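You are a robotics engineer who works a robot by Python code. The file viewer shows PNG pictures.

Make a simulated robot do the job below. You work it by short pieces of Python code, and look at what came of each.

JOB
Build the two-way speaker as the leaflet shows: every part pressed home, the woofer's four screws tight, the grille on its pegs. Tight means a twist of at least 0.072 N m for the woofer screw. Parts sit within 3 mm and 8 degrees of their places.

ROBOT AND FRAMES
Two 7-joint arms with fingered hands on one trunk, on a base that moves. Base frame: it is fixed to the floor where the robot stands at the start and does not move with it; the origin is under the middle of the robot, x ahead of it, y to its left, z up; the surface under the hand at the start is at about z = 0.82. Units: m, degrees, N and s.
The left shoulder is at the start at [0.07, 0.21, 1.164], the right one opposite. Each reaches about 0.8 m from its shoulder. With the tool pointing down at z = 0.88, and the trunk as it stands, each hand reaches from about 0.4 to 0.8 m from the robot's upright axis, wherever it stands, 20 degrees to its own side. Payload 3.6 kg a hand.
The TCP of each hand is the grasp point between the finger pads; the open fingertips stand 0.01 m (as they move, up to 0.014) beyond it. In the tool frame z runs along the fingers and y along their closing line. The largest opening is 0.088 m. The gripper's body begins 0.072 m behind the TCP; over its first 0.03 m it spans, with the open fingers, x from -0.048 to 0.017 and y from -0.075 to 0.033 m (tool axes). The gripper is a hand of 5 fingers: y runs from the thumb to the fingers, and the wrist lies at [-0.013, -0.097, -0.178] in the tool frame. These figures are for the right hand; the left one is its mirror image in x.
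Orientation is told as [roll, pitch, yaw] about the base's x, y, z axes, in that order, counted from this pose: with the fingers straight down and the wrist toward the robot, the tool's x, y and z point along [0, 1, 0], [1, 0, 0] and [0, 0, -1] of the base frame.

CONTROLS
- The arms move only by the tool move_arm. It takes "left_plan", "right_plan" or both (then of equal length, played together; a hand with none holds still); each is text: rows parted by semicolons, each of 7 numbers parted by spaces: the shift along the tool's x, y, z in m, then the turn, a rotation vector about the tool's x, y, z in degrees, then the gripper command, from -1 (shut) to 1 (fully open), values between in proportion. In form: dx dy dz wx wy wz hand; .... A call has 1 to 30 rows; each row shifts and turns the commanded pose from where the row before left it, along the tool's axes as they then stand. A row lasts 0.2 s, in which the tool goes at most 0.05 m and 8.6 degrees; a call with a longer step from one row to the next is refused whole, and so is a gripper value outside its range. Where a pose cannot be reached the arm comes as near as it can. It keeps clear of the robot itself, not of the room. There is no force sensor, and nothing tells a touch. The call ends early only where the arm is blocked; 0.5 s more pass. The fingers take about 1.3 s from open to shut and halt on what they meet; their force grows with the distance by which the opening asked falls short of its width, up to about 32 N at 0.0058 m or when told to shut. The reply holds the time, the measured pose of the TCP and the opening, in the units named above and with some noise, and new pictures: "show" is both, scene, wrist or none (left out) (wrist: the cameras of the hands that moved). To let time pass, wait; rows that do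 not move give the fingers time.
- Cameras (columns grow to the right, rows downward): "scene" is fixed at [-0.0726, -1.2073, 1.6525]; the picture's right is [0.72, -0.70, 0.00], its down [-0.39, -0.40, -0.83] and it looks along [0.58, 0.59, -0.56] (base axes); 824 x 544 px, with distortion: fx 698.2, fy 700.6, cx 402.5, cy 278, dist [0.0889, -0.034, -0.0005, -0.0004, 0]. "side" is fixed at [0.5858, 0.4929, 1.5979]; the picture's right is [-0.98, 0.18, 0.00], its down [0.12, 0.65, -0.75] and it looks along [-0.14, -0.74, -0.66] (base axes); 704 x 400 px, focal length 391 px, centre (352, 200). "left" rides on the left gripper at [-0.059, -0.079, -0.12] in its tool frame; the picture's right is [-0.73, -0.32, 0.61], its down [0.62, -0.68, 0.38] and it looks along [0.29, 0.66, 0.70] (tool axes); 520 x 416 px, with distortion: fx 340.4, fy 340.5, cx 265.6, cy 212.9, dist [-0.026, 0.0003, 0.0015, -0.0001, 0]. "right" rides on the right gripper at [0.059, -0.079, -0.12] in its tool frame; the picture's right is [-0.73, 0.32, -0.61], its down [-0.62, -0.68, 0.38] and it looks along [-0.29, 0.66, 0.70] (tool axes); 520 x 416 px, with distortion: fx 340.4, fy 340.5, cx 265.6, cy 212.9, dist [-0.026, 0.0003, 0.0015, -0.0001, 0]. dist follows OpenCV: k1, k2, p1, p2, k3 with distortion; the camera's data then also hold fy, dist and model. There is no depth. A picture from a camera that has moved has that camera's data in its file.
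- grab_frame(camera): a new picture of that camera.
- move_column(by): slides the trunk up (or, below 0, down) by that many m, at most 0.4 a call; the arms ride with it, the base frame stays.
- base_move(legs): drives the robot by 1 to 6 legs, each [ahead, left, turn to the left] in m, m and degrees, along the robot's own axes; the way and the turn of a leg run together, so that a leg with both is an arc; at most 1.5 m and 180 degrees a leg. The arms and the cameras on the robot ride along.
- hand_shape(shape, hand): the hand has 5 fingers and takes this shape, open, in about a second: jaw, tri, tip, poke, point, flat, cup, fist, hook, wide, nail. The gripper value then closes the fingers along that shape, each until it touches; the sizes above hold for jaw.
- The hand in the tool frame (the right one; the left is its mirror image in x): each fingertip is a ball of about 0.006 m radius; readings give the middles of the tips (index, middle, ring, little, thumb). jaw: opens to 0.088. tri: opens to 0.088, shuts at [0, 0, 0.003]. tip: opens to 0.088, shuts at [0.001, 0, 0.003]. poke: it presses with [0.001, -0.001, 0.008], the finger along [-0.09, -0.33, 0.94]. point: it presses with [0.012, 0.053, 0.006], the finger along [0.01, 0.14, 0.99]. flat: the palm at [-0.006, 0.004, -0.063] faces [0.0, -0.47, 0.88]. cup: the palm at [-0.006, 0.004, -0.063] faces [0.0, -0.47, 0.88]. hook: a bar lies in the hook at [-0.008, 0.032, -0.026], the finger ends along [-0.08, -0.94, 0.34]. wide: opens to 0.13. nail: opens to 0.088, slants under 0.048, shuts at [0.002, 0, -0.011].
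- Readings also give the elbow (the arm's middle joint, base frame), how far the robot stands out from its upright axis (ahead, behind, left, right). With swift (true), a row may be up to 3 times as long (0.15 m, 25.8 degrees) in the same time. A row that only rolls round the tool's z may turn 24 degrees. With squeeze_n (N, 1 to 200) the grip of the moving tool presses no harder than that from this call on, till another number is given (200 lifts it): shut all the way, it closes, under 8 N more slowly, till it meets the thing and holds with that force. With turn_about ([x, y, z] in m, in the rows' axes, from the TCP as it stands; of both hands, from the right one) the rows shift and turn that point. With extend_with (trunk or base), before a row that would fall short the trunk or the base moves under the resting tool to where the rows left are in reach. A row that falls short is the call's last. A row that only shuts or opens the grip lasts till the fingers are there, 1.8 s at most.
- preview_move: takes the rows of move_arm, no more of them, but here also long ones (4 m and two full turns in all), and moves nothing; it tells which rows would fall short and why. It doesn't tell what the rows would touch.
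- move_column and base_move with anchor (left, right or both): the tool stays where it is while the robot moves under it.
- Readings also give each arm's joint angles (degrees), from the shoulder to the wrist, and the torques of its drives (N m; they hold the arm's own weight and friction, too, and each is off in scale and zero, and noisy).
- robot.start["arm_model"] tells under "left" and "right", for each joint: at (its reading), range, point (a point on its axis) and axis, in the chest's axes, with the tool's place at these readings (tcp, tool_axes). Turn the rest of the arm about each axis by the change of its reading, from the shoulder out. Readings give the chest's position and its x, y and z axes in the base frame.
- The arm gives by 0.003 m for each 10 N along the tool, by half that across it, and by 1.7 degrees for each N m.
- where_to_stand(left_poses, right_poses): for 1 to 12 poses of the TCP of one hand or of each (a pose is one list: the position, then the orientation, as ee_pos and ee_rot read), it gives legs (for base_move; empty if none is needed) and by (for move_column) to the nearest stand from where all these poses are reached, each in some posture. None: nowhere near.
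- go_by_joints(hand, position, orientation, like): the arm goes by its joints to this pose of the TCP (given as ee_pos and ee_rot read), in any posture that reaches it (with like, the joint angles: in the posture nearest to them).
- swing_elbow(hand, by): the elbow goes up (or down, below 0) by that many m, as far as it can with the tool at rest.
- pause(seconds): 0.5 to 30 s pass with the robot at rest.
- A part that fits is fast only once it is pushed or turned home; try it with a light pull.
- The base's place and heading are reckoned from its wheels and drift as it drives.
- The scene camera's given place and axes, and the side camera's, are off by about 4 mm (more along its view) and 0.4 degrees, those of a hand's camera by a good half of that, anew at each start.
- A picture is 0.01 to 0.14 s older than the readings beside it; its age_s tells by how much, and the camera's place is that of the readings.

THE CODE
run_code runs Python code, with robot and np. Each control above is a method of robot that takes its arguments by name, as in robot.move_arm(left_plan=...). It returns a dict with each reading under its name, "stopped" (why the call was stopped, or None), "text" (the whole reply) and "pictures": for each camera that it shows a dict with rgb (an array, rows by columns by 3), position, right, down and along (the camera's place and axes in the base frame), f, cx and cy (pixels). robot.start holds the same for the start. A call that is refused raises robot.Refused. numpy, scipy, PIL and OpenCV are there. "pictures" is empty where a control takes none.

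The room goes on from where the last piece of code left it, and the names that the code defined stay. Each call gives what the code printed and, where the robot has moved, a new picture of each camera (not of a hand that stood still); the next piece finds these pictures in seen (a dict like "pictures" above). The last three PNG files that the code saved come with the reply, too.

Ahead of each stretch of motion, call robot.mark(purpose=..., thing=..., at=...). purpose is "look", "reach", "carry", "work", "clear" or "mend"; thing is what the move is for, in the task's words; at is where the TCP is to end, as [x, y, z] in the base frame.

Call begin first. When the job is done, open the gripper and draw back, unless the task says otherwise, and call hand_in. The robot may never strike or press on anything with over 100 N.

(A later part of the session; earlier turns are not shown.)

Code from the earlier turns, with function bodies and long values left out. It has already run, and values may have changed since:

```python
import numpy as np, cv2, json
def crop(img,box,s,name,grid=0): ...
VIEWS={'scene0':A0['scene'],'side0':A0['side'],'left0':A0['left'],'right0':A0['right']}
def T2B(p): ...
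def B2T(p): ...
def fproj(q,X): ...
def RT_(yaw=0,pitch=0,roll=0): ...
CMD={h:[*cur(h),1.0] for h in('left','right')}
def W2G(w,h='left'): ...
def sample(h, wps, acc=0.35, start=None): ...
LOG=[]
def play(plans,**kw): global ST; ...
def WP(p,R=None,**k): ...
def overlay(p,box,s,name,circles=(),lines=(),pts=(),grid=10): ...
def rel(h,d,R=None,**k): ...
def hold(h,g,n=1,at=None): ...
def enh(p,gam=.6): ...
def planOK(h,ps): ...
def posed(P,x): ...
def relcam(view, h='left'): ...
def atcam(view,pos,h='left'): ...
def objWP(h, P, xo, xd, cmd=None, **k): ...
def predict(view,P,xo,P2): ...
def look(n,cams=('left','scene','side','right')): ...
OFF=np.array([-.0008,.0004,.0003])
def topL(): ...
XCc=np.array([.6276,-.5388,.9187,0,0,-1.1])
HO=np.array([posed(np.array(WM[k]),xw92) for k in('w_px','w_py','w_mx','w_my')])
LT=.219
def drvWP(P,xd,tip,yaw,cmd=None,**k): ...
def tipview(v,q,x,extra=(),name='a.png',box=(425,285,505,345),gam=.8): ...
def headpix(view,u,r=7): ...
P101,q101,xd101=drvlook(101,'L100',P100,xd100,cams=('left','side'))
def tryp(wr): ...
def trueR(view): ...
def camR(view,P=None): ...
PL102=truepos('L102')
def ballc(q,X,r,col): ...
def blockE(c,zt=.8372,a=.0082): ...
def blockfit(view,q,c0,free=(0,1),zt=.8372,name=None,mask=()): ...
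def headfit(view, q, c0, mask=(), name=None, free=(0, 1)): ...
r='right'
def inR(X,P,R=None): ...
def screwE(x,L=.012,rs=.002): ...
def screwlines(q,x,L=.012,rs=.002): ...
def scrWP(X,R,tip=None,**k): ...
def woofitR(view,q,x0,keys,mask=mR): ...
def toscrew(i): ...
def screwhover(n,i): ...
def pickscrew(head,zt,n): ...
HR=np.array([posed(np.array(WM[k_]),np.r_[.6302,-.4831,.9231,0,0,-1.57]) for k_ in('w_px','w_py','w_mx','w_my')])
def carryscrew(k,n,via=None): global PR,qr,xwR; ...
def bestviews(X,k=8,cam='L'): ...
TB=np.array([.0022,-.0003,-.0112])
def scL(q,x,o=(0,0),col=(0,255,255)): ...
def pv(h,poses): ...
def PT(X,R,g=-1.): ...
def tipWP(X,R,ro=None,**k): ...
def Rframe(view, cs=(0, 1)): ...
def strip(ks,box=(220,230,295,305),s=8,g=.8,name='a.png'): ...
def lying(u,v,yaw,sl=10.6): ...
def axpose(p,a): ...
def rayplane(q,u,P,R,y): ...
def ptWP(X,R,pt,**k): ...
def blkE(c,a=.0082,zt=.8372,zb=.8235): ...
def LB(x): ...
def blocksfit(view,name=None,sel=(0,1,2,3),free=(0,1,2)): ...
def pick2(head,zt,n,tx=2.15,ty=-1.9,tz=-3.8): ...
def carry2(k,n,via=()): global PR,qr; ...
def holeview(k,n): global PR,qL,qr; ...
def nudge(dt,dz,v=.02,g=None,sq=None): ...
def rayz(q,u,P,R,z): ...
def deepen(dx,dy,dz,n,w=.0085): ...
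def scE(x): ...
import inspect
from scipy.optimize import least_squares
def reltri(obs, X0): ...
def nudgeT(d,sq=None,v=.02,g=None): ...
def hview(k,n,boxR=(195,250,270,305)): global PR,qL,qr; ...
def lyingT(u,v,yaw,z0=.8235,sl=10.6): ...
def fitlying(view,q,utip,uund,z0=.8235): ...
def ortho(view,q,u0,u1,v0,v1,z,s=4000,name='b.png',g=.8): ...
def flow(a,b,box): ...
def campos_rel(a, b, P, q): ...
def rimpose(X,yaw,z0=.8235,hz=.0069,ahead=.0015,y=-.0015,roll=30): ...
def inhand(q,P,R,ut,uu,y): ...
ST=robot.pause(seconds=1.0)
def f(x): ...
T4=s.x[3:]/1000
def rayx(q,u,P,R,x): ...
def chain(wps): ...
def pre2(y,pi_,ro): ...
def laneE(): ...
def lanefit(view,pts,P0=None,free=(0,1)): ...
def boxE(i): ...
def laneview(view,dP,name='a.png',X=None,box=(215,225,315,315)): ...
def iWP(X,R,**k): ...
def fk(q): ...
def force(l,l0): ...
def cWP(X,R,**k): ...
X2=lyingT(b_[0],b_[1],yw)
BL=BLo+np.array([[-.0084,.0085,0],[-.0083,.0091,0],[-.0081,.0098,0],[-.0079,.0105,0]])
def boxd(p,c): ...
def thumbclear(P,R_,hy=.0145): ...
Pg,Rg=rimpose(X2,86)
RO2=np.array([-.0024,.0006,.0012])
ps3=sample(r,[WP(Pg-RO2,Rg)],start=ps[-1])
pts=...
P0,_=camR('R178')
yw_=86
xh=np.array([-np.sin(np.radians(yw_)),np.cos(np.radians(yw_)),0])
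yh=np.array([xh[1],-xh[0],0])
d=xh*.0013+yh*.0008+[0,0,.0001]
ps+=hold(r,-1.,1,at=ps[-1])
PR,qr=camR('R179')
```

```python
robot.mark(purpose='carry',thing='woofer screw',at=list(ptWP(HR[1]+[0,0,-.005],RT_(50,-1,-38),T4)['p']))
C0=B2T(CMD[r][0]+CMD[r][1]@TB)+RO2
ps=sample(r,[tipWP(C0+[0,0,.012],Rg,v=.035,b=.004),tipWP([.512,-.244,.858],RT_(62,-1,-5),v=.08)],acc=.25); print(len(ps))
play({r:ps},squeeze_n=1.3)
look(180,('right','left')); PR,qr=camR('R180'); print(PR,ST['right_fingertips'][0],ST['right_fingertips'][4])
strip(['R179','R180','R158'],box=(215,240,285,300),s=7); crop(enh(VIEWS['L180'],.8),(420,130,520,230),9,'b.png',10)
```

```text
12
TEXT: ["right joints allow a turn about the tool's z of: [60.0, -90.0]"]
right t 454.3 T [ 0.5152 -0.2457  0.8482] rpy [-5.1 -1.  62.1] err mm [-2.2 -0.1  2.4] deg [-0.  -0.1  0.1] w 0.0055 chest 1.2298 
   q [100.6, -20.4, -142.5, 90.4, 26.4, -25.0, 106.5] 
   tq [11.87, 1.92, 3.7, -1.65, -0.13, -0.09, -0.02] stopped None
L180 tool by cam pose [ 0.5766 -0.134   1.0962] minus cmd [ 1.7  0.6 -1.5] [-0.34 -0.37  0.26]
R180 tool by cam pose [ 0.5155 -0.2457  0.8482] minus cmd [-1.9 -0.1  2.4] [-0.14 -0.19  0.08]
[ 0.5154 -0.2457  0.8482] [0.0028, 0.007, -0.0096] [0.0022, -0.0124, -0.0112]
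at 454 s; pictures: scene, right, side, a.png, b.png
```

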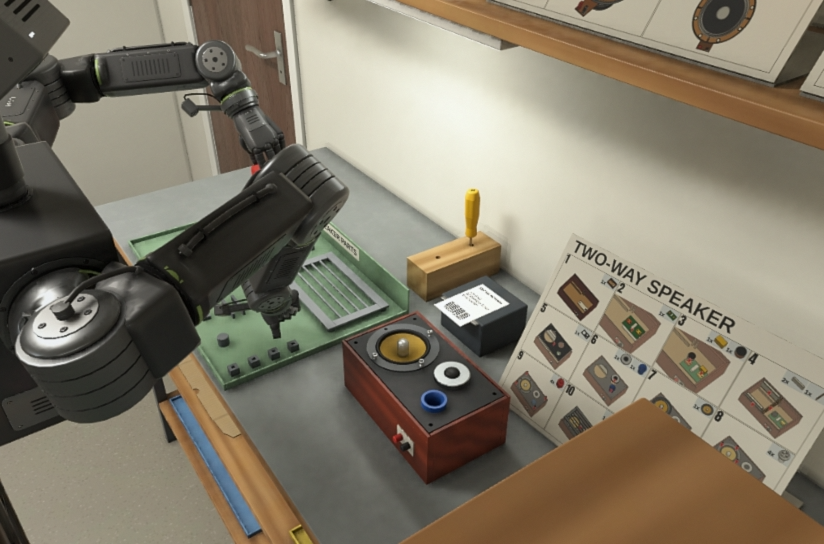

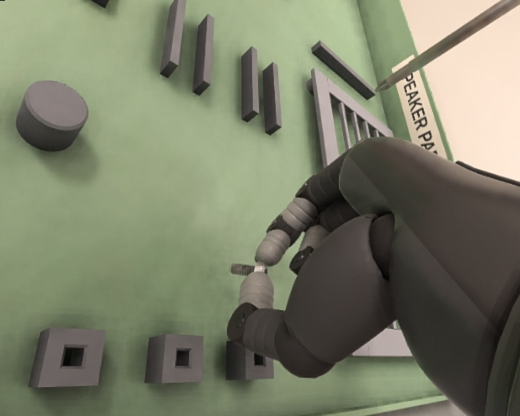

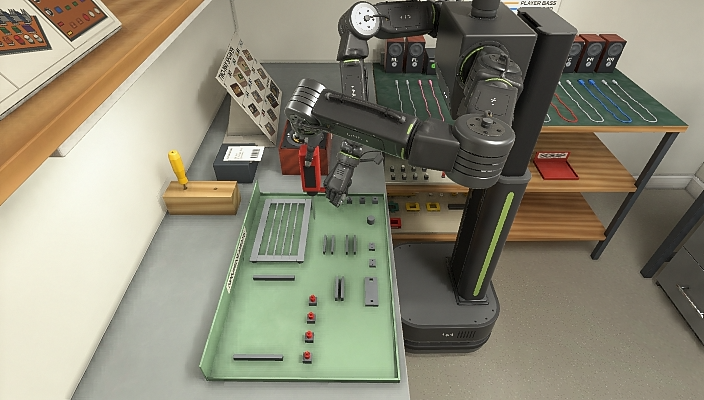

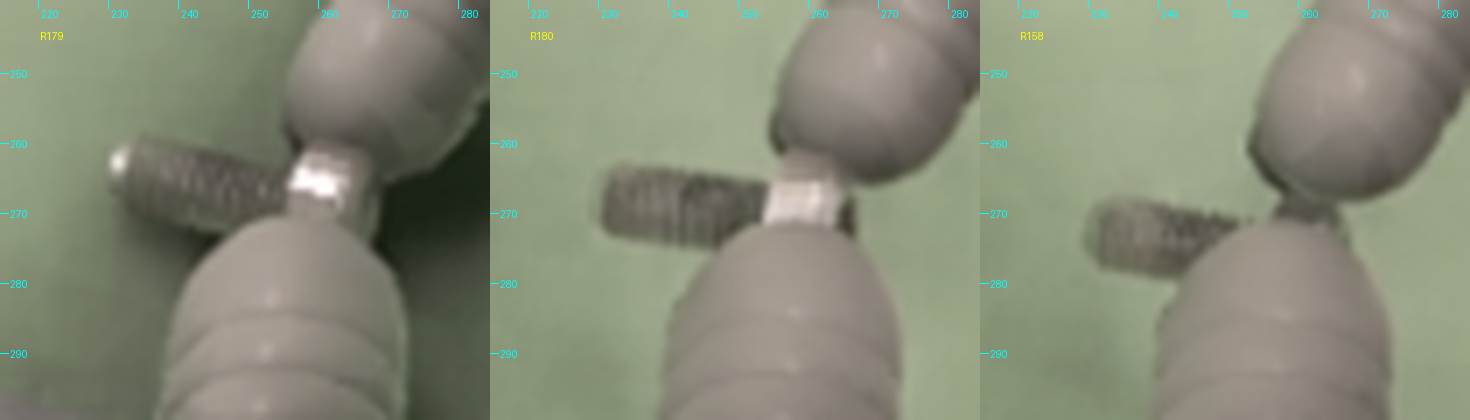

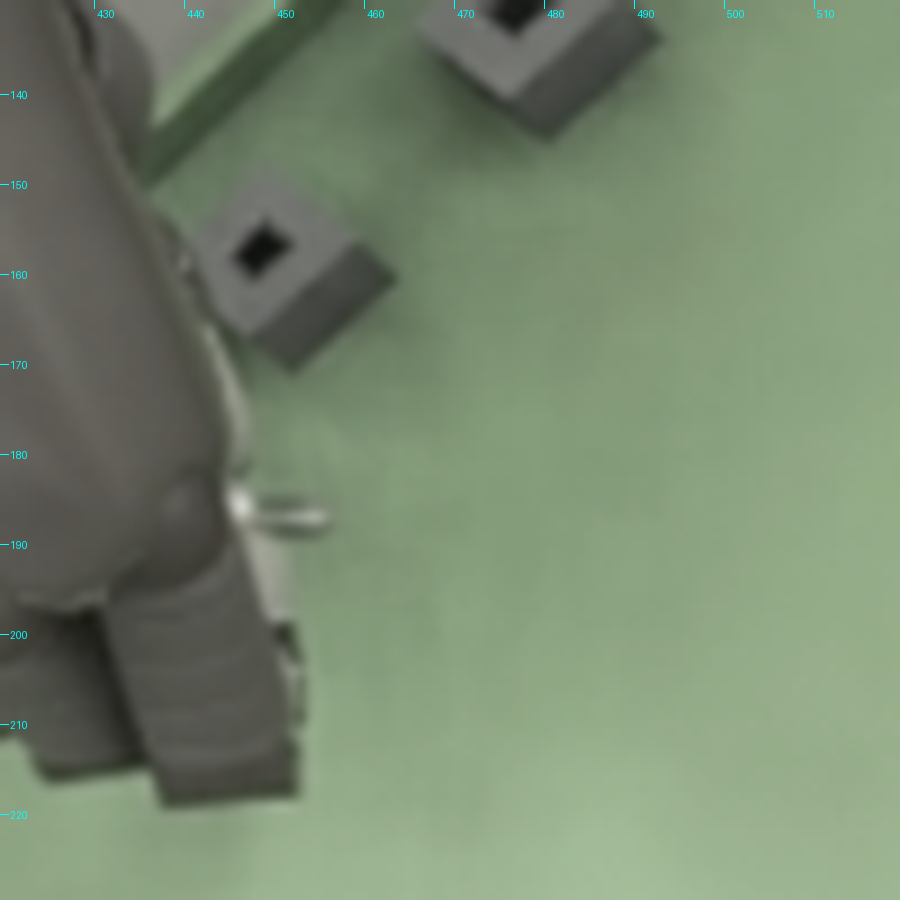

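```python
Pb,qb=blocksfit('R180',sel=(0,1,2),free=(0,1)); print(PR,Pb)
qL=atcam('L180',PL102); o2=np.array([448.6,157.2])-fproj(qL,T2B(BL[1]))[0]; print(o2)
R_=CMD[r][1]
def f(x):
    U=x[:3]/1000; Tp=x[3:]/1000
    W=lambda p:T2B(Pb)+R_@p
    e=[fproj(qb,W(Tp))[0]-(230.6,268),fproj(qb,W(U))[0]-(255,270.6),(fproj(qL,W(Tp))[0]+o2-(455.8,187.2))*1.5,(fproj(qL,W(U))[0]+o2-(447.3,186.3))*1.,[(np.linalg.norm(U-Tp)-.0118)*1000],[(U[1]+.0027)*500]]
    return np.concatenate(e)
s=least_squares(f,[1,-3,-5,8,-3,4]); print(s.x,s.fun.round(2)); U2=s.x[:3]/1000; T2=s.x[3:]/1000
for R in (RT_(45,0,-40),RT_(45,-3,-42),RT_(45,-5,-42)): a=B2T(R@(T2-U2)); print(a/np.linalg.norm(a))
print(B2T(qL['position']))
```

```text
edgefit [-0.87 -1.83] n 247 med 0.31 sd [0.1  0.07]
[ 0.5154 -0.2457  0.8482] [ 0.5163 -0.2439  0.8482]
[ 1.0858 -1.4541]
[ 4.2571 -2.6476 -8.1035 11.0805 -2.8335  1.4926] [-1.17 -0.9  -0.95 -0.74 -2.08  0.07 -2.67 -0.11 -0.02  0.03]
[ 0.0454 -0.0677 -0.9967]
[ 0.1067 -0.0555 -0.9927]
[ 0.1312 -0.031  -0.9909]
[ 0.4953 -0.0536  1.2005]
at 454 s; pictures: none, as the robot has not moved
```

```python
Pb,qb=blocksfit('R180',sel=(0,1,2),free=(0,1,2),name='a.png'); print(Pb)
s=least_squares(f,[1,-3,-5,8,-3,4]); print(s.x,s.fun.round(2))
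print(inhand(qr,PR,R_,(230.6,268),(255,270.6),-.0027))
def f2(x):
    U=x[:3]/1000; Tp=x[3:]/1000
    W=lambda p:T2B(Pb)+R_@p
    e=[fproj(qb,W(Tp))[0]-(230.6,268),fproj(qb,W(U))[0]-(255,270.6),(fproj(qL,W(Tp))[0]-fproj(qL,W(U))[0]-(8.5,.9)),[(np.linalg.norm(U-Tp)-.0118)*1000],[(U[1]+.0027)*2000]]
    return np.concatenate(e)
s=least_squares(f2,[1,-3,-5,8,-3,4]); print(s.x,s.fun.round(2)); U2=s.x[:3]/1000; T2=s.x[3:]/1000
for R in (RT_(45,0,-40),RT_(45,-3,-40),RT_(45,-5,-42)): a=B2T(R@(T2-U2)); print(a/np.linalg.norm(a))
```

```text
edgefit [-1.94 -1.81  5.91] n 222 med 0.23 sd [0.15 0.07 0.44]
[ 0.5173 -0.2439  0.8423]
[  5.0816  -4.1777 -10.4725  11.6837  -4.4758  -1.0606] [-0.55 -0.3  -0.34 -0.47 -0.76  0.14 -1.4   0.04 -0.3  -0.74]
(array([ 3.751 , -2.7   , -8.1771]), array([10.3219, -2.7   ,  1.7105]), np.float64(11.871866152281685))
[ 3.8973 -2.7086 -8.2547 10.3614 -2.9946  1.3111] [ 0.16  0.23 -0.15 -0.23  0.76  0.14 -0.25 -0.02]
[ 0.0558 -0.0908 -0.9943]
[ 0.0926 -0.054  -0.9942]
[ 0.1414 -0.0542 -0.9885]
at 454 s; pictures: a.png
```

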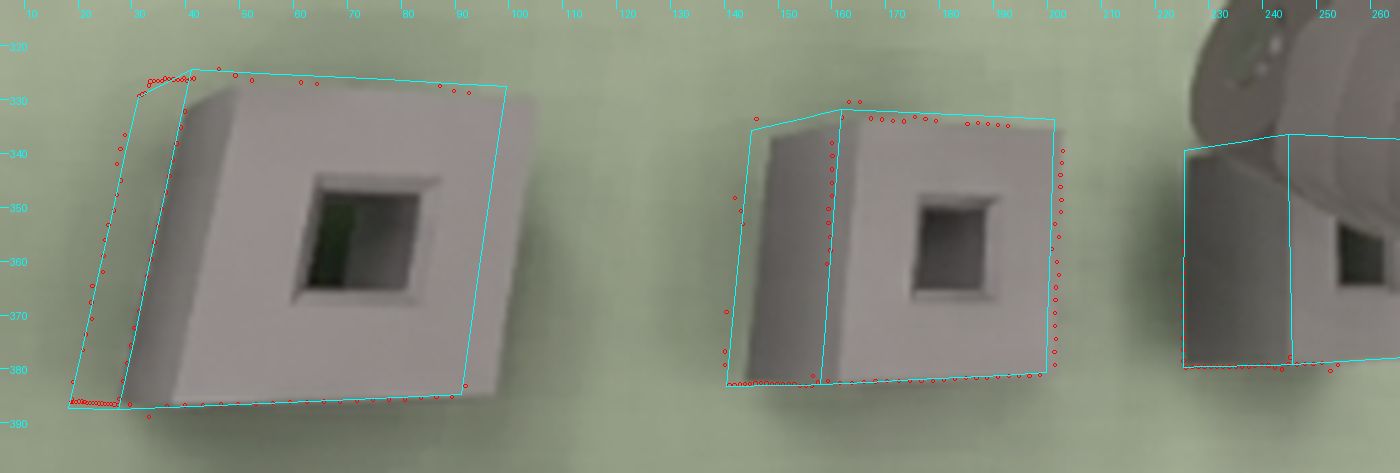

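```python
U2=np.array([.0038,-.0027,-.0082]); T2=np.array([.0104,-.0029,.0015]); Rj=RT_(44,-1,-35); a=B2T(Rj@(T2-U2)); print(a/np.linalg.norm(a))
RO2=np.array([-.0022,.0008,.0014])
ps=sample(r,[ptWP([.545,-.29,.90],RT_(54,-1,-19),T2,v=.14,b=.04),ptWP([.595,-.37,.948],RT_(46,-1,-33),T2,v=.16,b=.04),ptWP(HR[1]+[0,0,.017],Rj,T2,v=.14,b=.012),ptWP(HR[1]+[0,0,.005],Rj,T2,v=.04)],acc=.25)
print(len(ps),[np.round(B2T(p[0]),3).tolist() for p in ps])
if planOK(r,ps):
    robot.mark(purpose='carry',thing='woofer screw',at=list(ps[-1][0]))
    play({r:ps}); off=np.array([2.2,-1.2]); hview(1,181); print(B2T(T2B(PR)+CMD[r][1]@T2)-HR[1])
```

```text
[ 0.0096 -0.0094 -0.9999]
13 [[0.519, -0.248, 0.849], [0.525, -0.256, 0.858], [0.536, -0.268, 0.873], [0.548, -0.285, 0.891], [0.562, -0.304, 0.908], [0.576, -0.327, 0.924], [0.591, -0.351, 0.939], [0.606, -0.375, 0.949], [0.62, -0.399, 0.95], [0.632, -0.42, 0.948], [0.64, -0.432, 0.946], [0.641, -0.435, 0.939], [0.641, -0.435, 0.934]]
TEXT: ["right joints allow a turn about the tool's z of: [50.0, -130.0]"]
right t 457.6 T [ 0.6376 -0.4346  0.9352] rpy [-35.1  -0.9  44.3] err mm [-3.6 -0.1  1.3] deg [-0.1  0.   0.3] w 0.0054 chest 1.2322 
   q [94.4, 15.1, -122.2, 106.6, 29.0, -67.1, 63.4] 
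   tq [12.62, 0.45, 5.15, -0.4, -0.51, -0.11, 0.03] stopped None
L181 tool by cam pose [ 0.5764 -0.1342  1.0961] minus cmd [ 1.5  0.4 -1.6] [-0.31 -0.37  0.23]
R181 tool by cam pose [ 0.6382 -0.4347  0.9363] minus cmd [-3.  -0.2  2.3] [-0.09 -0.01  0.21]
[ 0.6379 -0.4347  0.9357] (np.int64(255), np.int64(142), np.int64(276), np.int64(159))
[-0.0011 -0.001   0.0054]
at 458 s; pictures: scene, right, side, a.png, b.png
```

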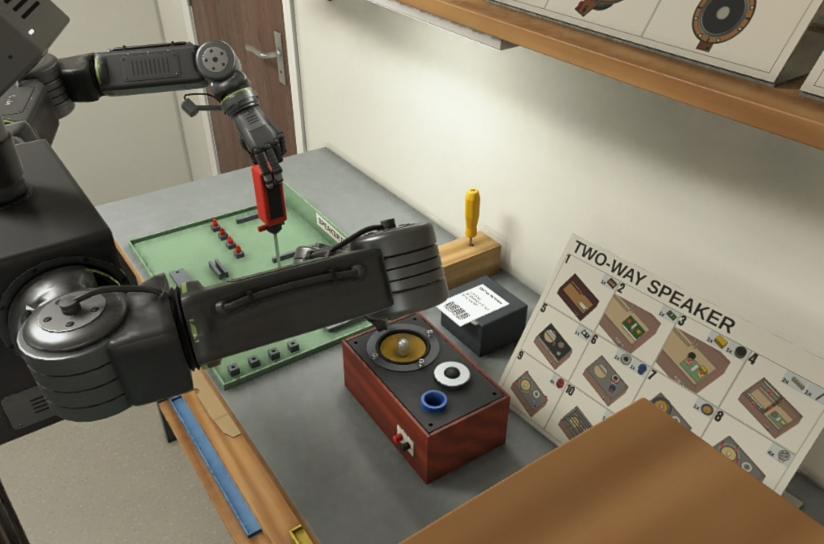

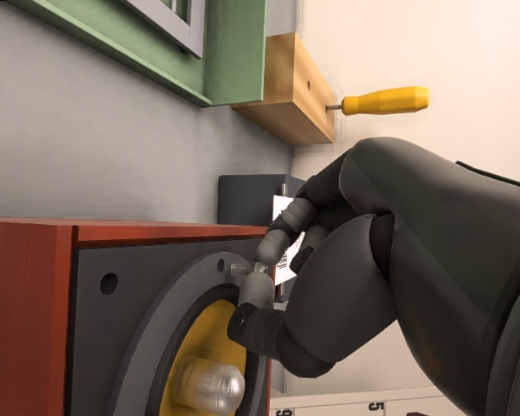

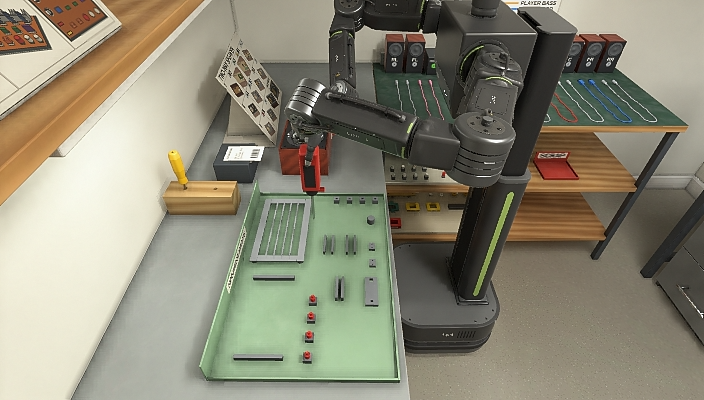

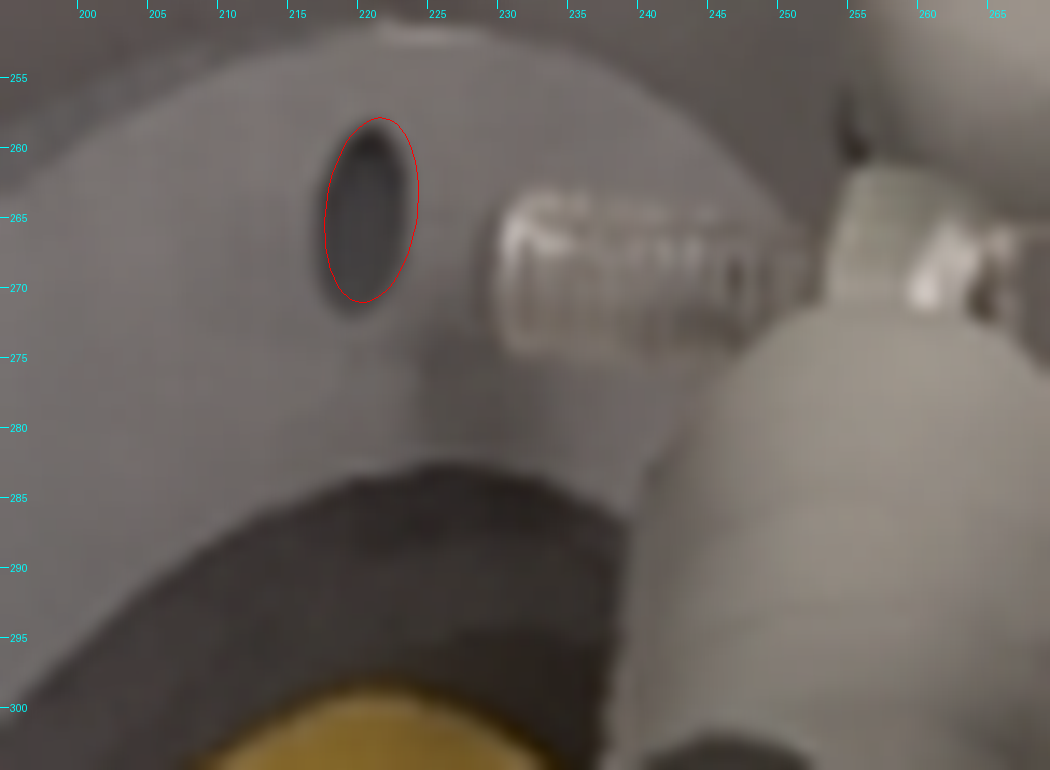

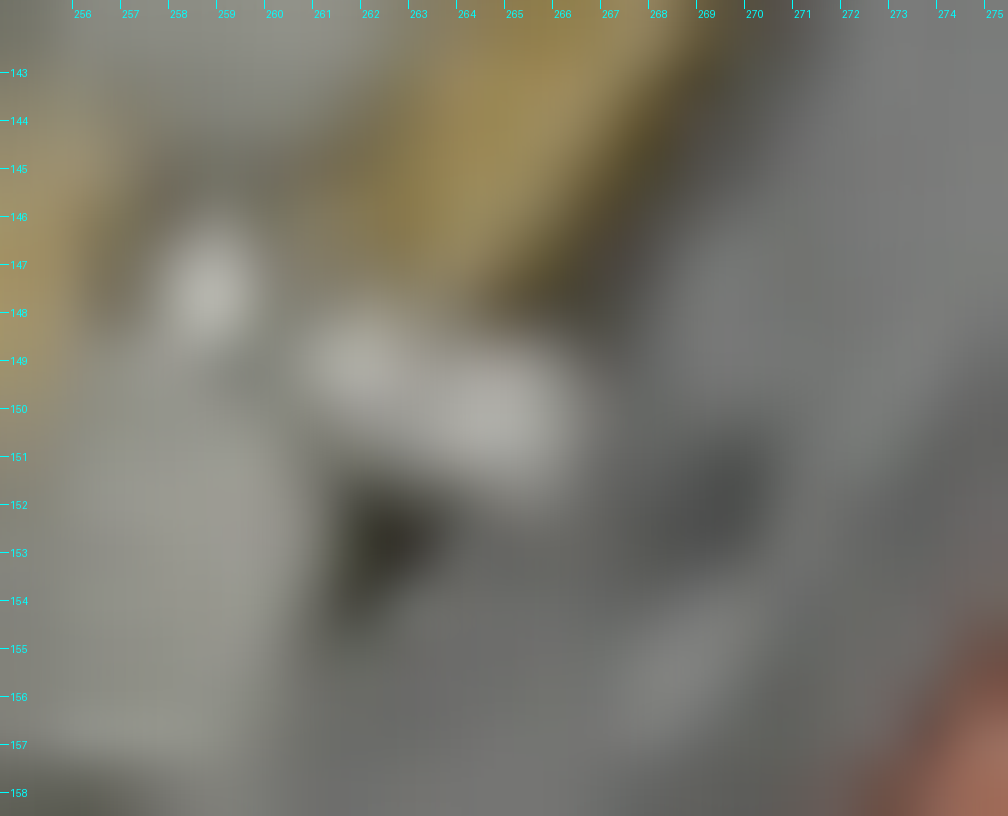

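```python
e,res=reltri([(qr,(220.1,265.2),(230.6,268.6)),(qL,(269.0,152.0),(266.0,150.5))],HR[1]); print(e,res)
if np.abs(e[:2]).max()<2.5 and 3.5<e[2]<7:
    nudgeT((-e[0]*.8,-e[1]*.8,-(e[2]-1.4)))
    hview(1,182)
```

```text
[ 0.4437 -1.0868  5.0768] [-0.0278 -0.0155 -0.0979 -0.0281]
TEXT: ["right joints allow a turn about the tool's z of: [40.0, -130.0]"]
right t 458.3 T [ 0.6377 -0.4332  0.9317] rpy [-35.   -0.9  44.3] err mm [-3.1  0.5  1.4] deg [-0.1  0.1  0.3] w 0.0054 chest 1.2322 
   q [93.8, 14.7, -122.2, 106.1, 28.6, -67.2, 63.6] 
   tq [12.83, -0.54, 5.17, -0.13, -0.52, -0.12, 0.04] stopped None
L182 tool by cam pose [ 0.5765 -0.1341  1.096 ] minus cmd [ 1.6  0.5 -1.7] [-0.31 -0.36  0.23]
R182 tool by cam pose [ 0.6381 -0.4331  0.9322] minus cmd [-2.7  0.6  2. ] [-0.18  0.04  0.31]
[ 0.6379 -0.4331  0.932 ] (np.int64(255), np.int64(142), np.int64(276), np.int64(159))
at 458 s; pictures: scene, right, side, a.png, b.png
```

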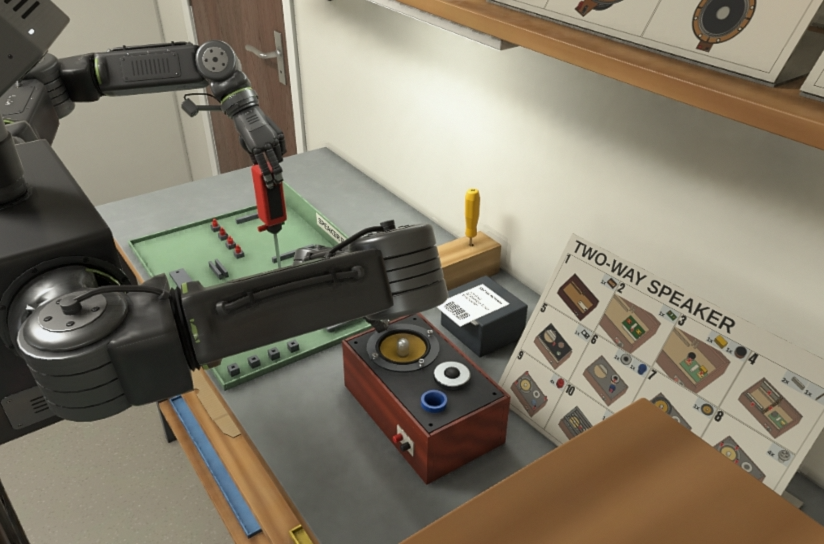

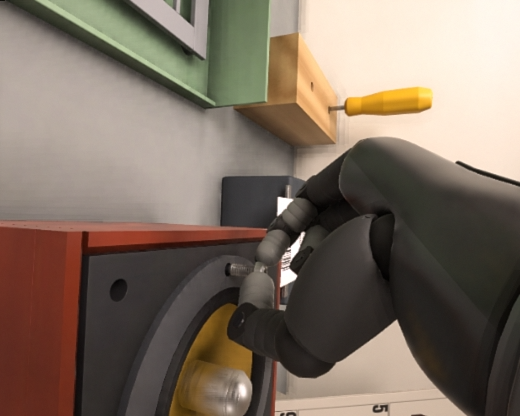

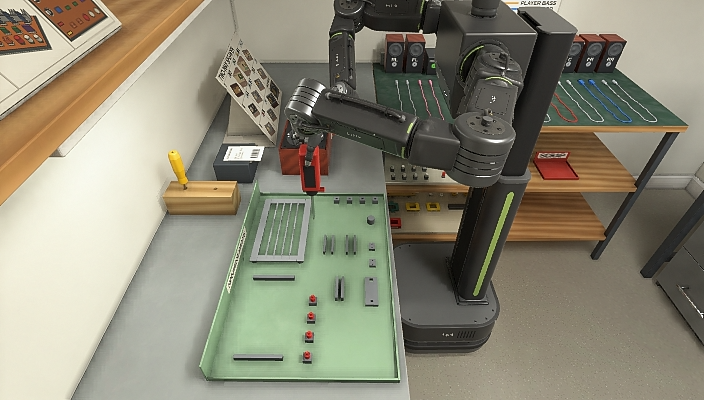

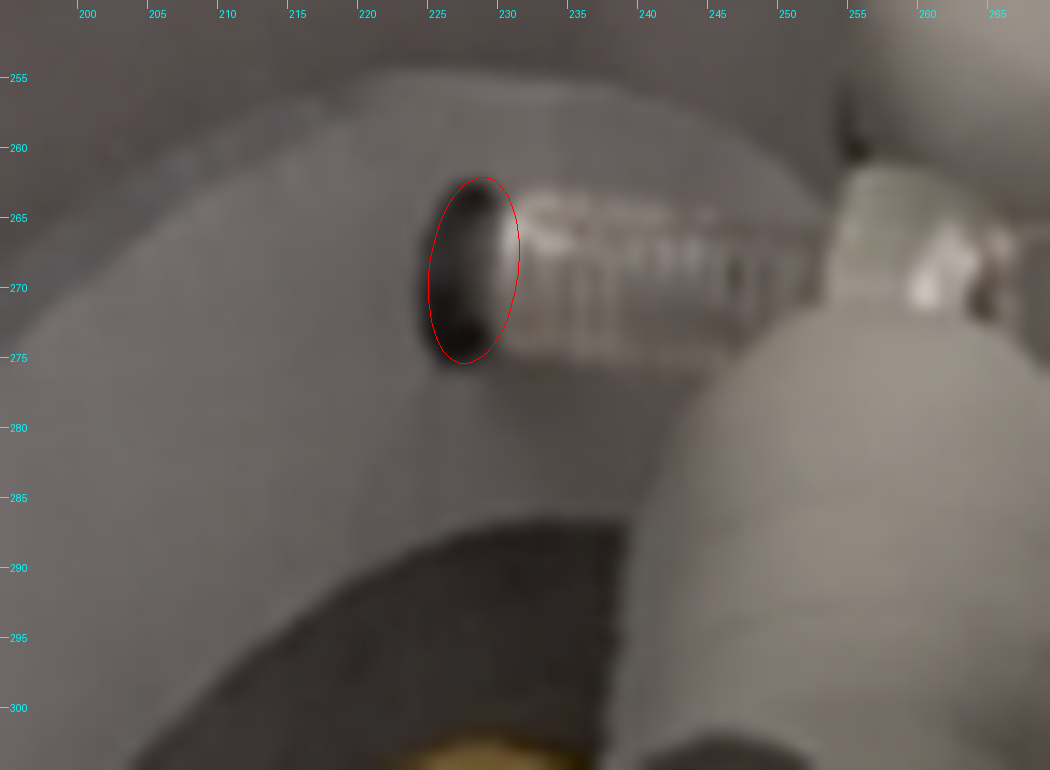

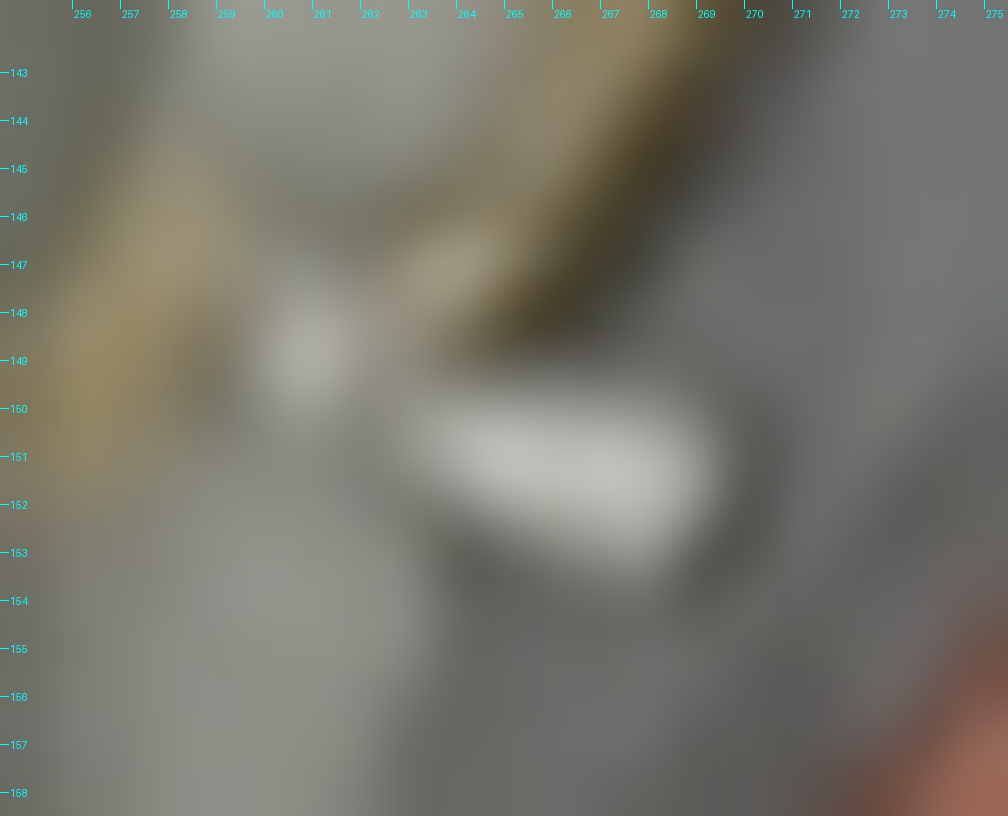

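```python
print(reltri([(qr,(227.8,269.1),(230.6,268.6)),(qL,(269.0,152.0),(268.4,151.9))],HR[1]))
nudgeT((-.1,-.2,-4))
hview(1,183)
```

```text
(array([0.171 , 0.3222, 1.2826]), array([-0.0189, -0.0108, -0.067 , -0.0197]))
TEXT: ["right joints allow a turn about the tool's z of: [40.0, -130.0]"]
right t 459.0 T [ 0.638  -0.433   0.9272] rpy [-34.9  -0.8  44.3] err mm [-2.7  0.8  0.9] deg [-0.1  0.2  0.3] w 0.0054 chest 1.2322 
   q [93.3, 14.6, -122.4, 105.8, 28.2, -67.1, 63.8] 
   tq [12.93, -0.59, 5.34, -0.22, -0.57, -0.2, 0.03] stopped None
L183 tool by cam pose [ 0.5765 -0.1341  1.096 ] minus cmd [ 1.6  0.5 -1.7] [-0.31 -0.36  0.23]
R183 tool by cam pose [ 0.6389 -0.4315  0.9283] minus cmd [-1.8  2.3  2.1] [-0.07  0.14  0.25]
[ 0.6385 -0.4323  0.9278] (np.int64(255), np.int64(142), np.int64(276), np.int64(159))
at 459 s; pictures: scene, right, side, a.png, b.png
```

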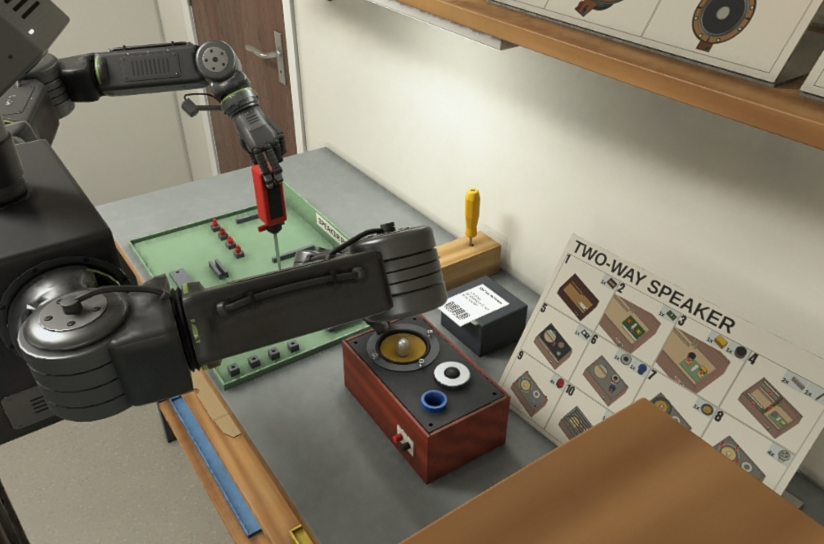

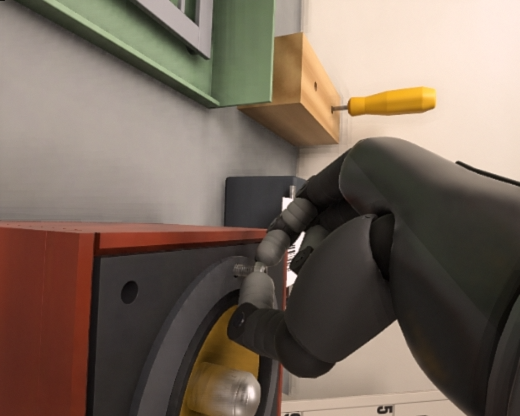

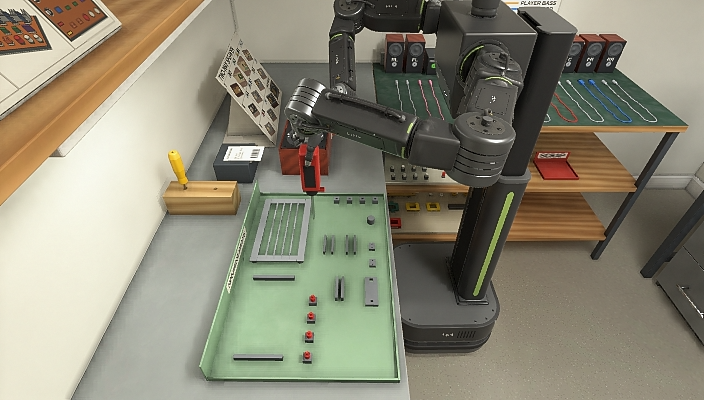

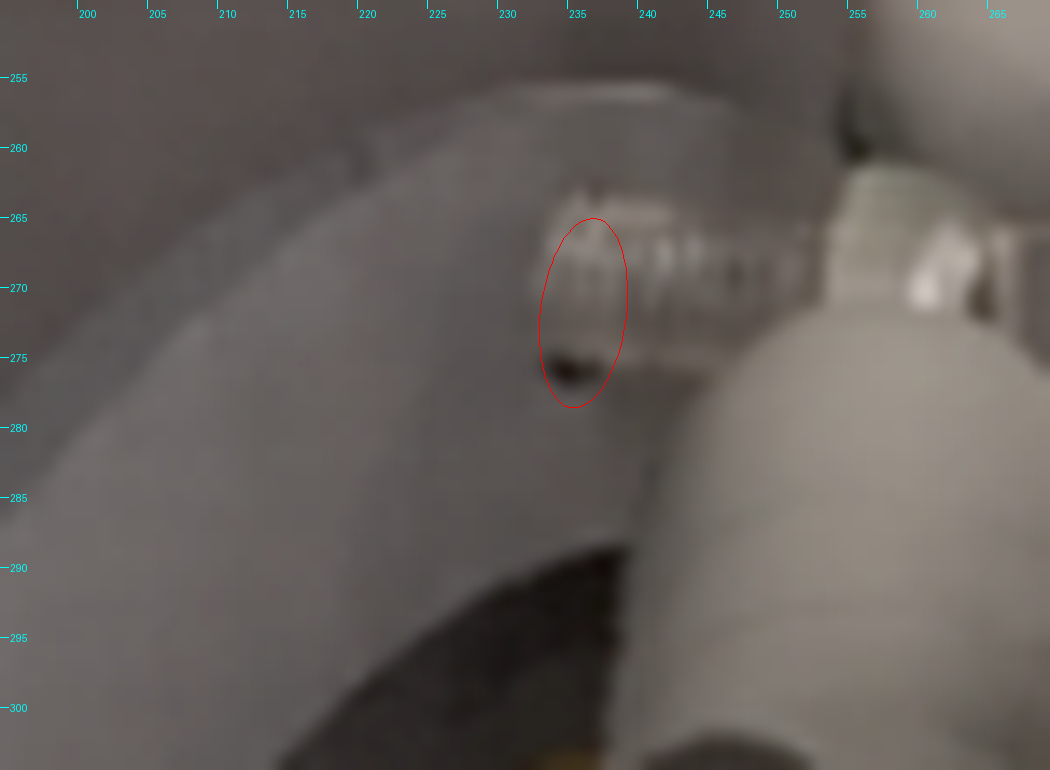

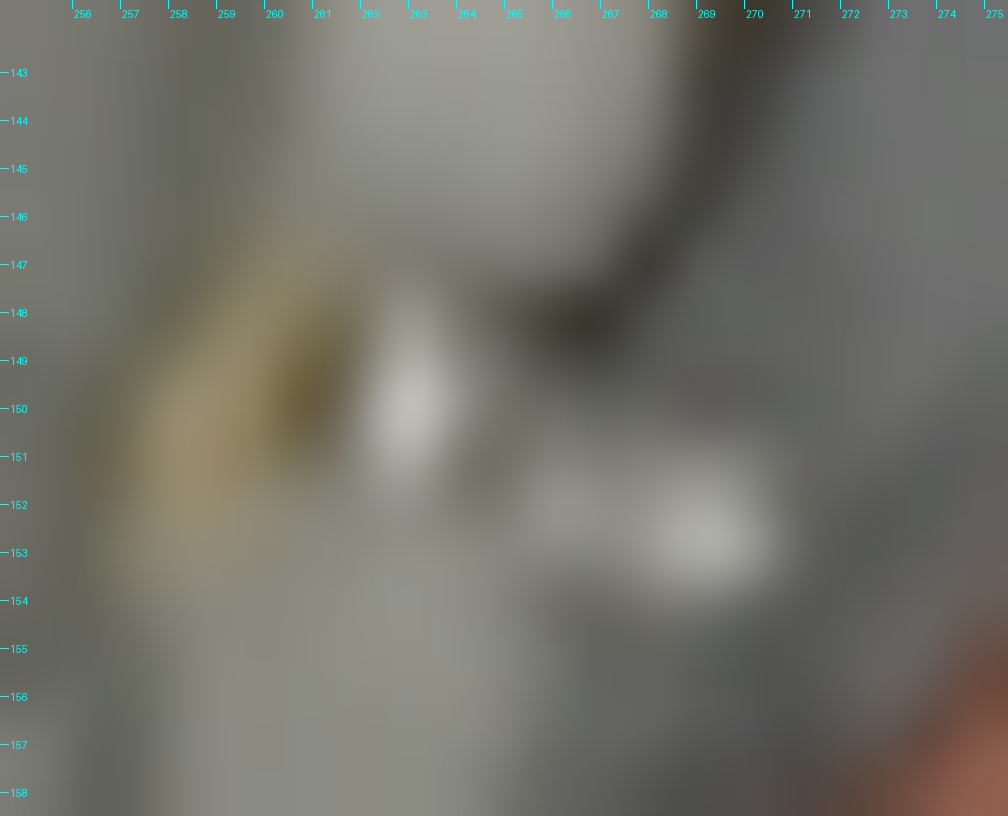

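```python
nudgeT((-.2,-.4,-2.6),g=W2G(.016,r))
hview(1,184)
print(P101,xd101,HO,OFF,LT,PL102)
```

```text
TEXT: ["right joints allow a turn about the tool's z of: [20.0, -130.0]"]
right t 460.2 T [ 0.6382 -0.4334  0.9246] rpy [-35.   -0.9  44.4] err mm [-2.4  0.8  0.9] deg [-0.1  0.1  0.4] w 0.017 chest 1.2322 
   q [92.9, 14.6, -122.5, 105.6, 27.7, -67.0, 63.9] 
   tq [13.3, 0.01, 5.44, -0.1, -0.48, -0.2, 0.07] stopped None
L184 tool by cam pose [ 0.5765 -0.1341  1.096 ] minus cmd [ 1.6  0.5 -1.7] [-0.31 -0.36  0.23]
R184 tool by cam pose [ 0.6381 -0.4339  0.9251] minus cmd [-2.4  0.3  1.4] [-0.16  0.01  0.23]
[ 0.6382 -0.4337  0.9248] (np.int64(255), np.int64(142), np.int64(276), np.int64(159))
[ 0.5322 -0.2909  1.0677] [  0.5314  -0.2866   1.0885   1.2259  -0.8267 -89.958 ] [[ 0.6817 -0.4852  0.9227]
 [ 0.6302 -0.4307  0.9227]
 [ 0.5757 -0.4822  0.9222]
 [ 0.6272 -0.5367  0.9222]] [-0.0008  0.0004  0.0003] 0.219 [ 0.5746 -0.1339  1.0959]
at 460 s; pictures: scene, right, side, a.png, b.png
```

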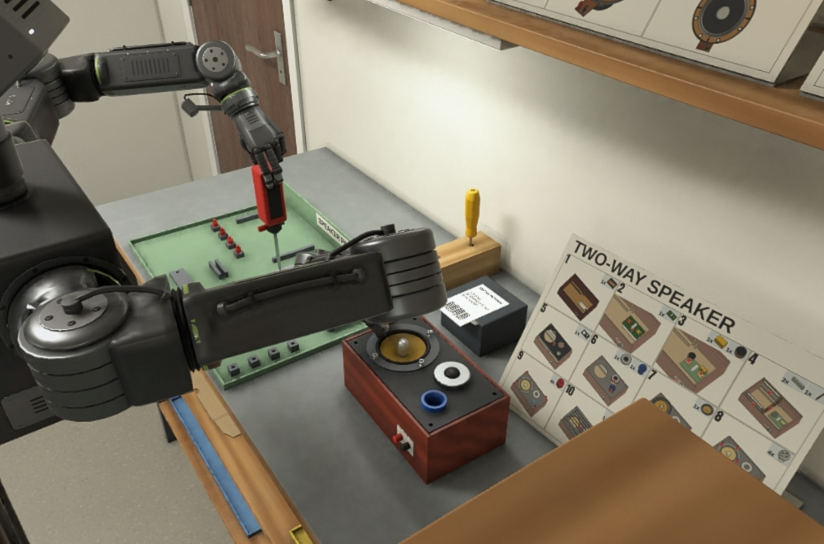

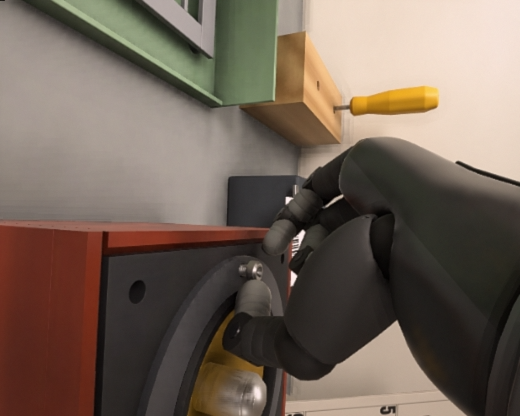

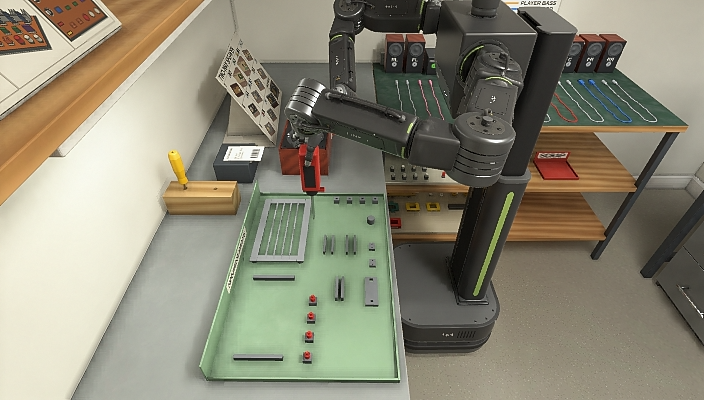

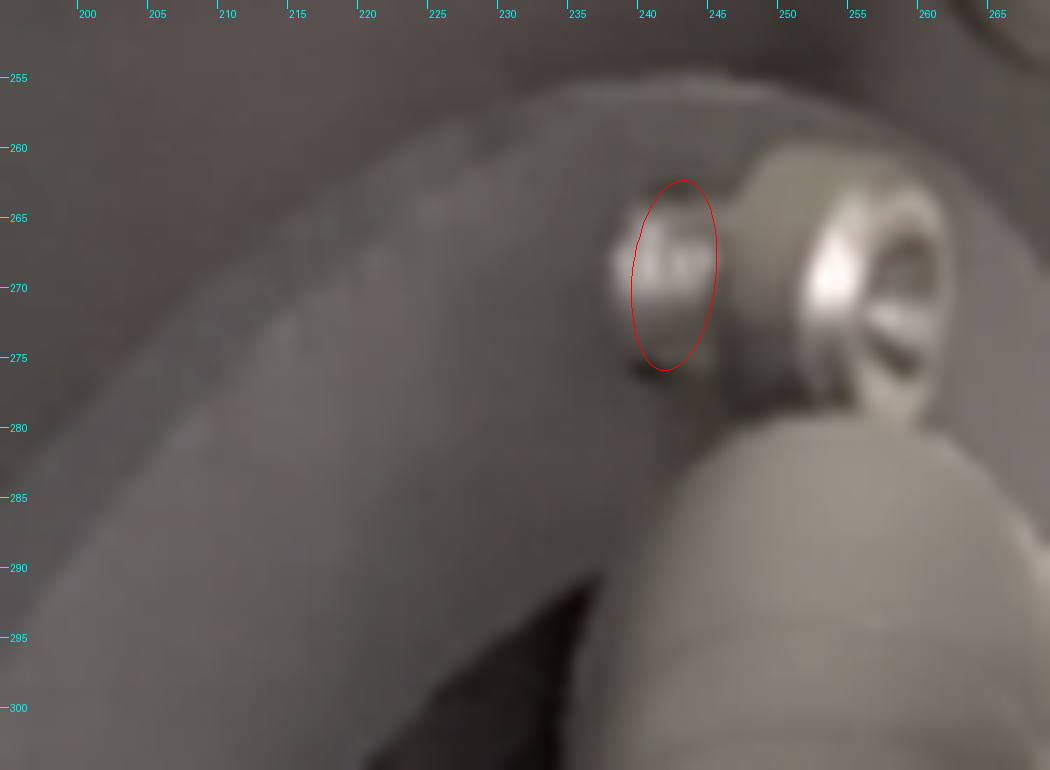

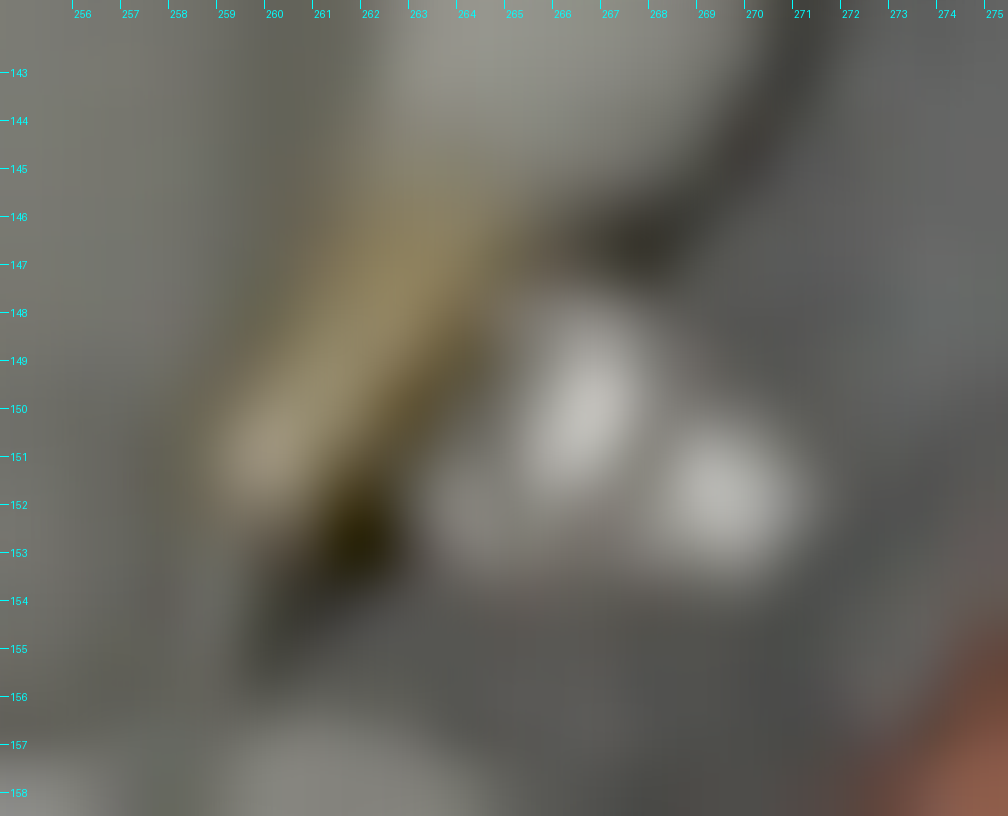

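```python
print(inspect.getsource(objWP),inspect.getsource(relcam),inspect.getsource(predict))
v0='R184'; q00=relcam(v0,'right'); R0_=VIEWS[v0]['cmd'][1]
def camat(P,R_,q00=q00,R0_=R0_):
    q=dict(q00); M=R_@R0_.T
    for k in('right','down','along'): q[k]=M@np.array(q00[k])
    q['position']=M@np.array(q00['position'])+T2B(P); return q
PH=np.array([posed(np.array([a*.058,b*.108,0]),XCc) for a,b in((1,1),(-1,1),(-1,-1),(1,-1))]); print(PH)
hp=np.array([[0,0,-.005],[0,.055,-.04],[0,-.05,-.03],[-.048,.04,-.04],[-.048,-.02,-.1],[.02,.04,-.09],[0,-.04,-.11],[-.013,-.097,-.178],[.059,-.079,-.12]])
rng=np.random.default_rng(0); res=[]
for it in range(60000):
    P=rng.uniform([.44,-.76,.955],[.60,-.56,1.06]); y,pi_,ro=rng.uniform([10,-15,-45],[100,25,0]); R_=RT_(y,pi_,ro)
    W=P+B2T(hp@R_.T)
    dmin=min(np.linalg.norm(W[:,:2]-h_[:2],axis=1).min() for h_ in HR)
    if dmin<.095: continue
    q=camat(P,R_); X=np.vstack([HR+[0,0,.005],HR+[0,0,.03]]); u=fproj(q,T2B(X))
    ok=((u[:,0]<212)|((u[:,1]<185)&(u[:,0]<285))|(u[:,1]<125))&(u[:,0]>25)&(u[:,0]<495)&(u[:,1]>25)&(u[:,1]<390)&((T2B(X)-q['position'])@q['along']>0)
    if not ok.all(): continue
    c=B2T(q['position']); d=HR.mean(0)-c; el=np.degrees(np.arctan2(-d[2],np.linalg.norm(d[:2]))); br=np.degrees(np.arctan2(d[1],d[0]))
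    res.append((np.linalg.norm(d)*1000+abs(br-45)*.8+abs(el-27)*1.5,P.round(3),round(y),round(pi_),round(ro),round(el),round(br),round(np.linalg.norm(d),3),round(dmin,3)))
res.sort(key=lambda x:x[0])
for x in res[:12]: print(x)
```

```text
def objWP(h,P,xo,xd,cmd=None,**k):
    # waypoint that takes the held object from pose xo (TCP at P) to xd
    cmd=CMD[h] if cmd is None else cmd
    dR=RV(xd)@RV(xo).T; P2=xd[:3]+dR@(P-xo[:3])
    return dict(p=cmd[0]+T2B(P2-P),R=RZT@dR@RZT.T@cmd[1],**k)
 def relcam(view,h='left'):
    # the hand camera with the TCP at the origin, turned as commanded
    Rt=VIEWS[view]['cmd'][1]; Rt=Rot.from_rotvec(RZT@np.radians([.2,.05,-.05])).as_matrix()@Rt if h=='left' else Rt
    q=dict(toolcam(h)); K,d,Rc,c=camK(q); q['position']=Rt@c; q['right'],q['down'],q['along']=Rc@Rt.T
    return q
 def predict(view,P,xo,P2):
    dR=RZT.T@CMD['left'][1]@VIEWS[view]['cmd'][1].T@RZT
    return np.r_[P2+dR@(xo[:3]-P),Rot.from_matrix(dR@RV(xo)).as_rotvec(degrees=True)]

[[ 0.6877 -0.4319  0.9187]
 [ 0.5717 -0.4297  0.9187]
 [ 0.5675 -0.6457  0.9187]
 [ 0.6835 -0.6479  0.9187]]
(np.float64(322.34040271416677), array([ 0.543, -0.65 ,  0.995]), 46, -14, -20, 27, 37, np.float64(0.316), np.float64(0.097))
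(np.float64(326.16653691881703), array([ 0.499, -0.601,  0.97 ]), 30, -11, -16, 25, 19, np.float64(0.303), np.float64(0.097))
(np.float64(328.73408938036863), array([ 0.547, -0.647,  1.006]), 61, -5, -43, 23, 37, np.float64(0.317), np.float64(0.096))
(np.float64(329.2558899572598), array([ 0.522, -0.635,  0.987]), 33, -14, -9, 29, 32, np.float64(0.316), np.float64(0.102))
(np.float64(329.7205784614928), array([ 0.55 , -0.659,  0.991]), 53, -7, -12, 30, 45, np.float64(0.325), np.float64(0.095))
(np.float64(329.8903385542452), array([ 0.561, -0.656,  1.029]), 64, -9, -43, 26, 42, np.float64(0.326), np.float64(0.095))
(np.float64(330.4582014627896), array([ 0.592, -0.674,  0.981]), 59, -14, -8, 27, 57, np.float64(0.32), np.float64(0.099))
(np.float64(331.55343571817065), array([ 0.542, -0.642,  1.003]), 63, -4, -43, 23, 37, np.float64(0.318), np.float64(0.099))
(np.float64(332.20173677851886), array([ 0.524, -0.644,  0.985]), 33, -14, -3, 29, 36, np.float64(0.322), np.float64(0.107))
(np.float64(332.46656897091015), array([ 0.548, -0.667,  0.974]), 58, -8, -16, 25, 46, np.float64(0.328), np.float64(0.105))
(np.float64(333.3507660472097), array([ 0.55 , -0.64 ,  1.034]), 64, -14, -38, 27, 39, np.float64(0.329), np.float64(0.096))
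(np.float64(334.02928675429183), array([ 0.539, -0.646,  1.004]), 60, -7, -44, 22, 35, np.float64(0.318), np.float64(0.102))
at 460 s; pictures: none, as the robot has not moved
```

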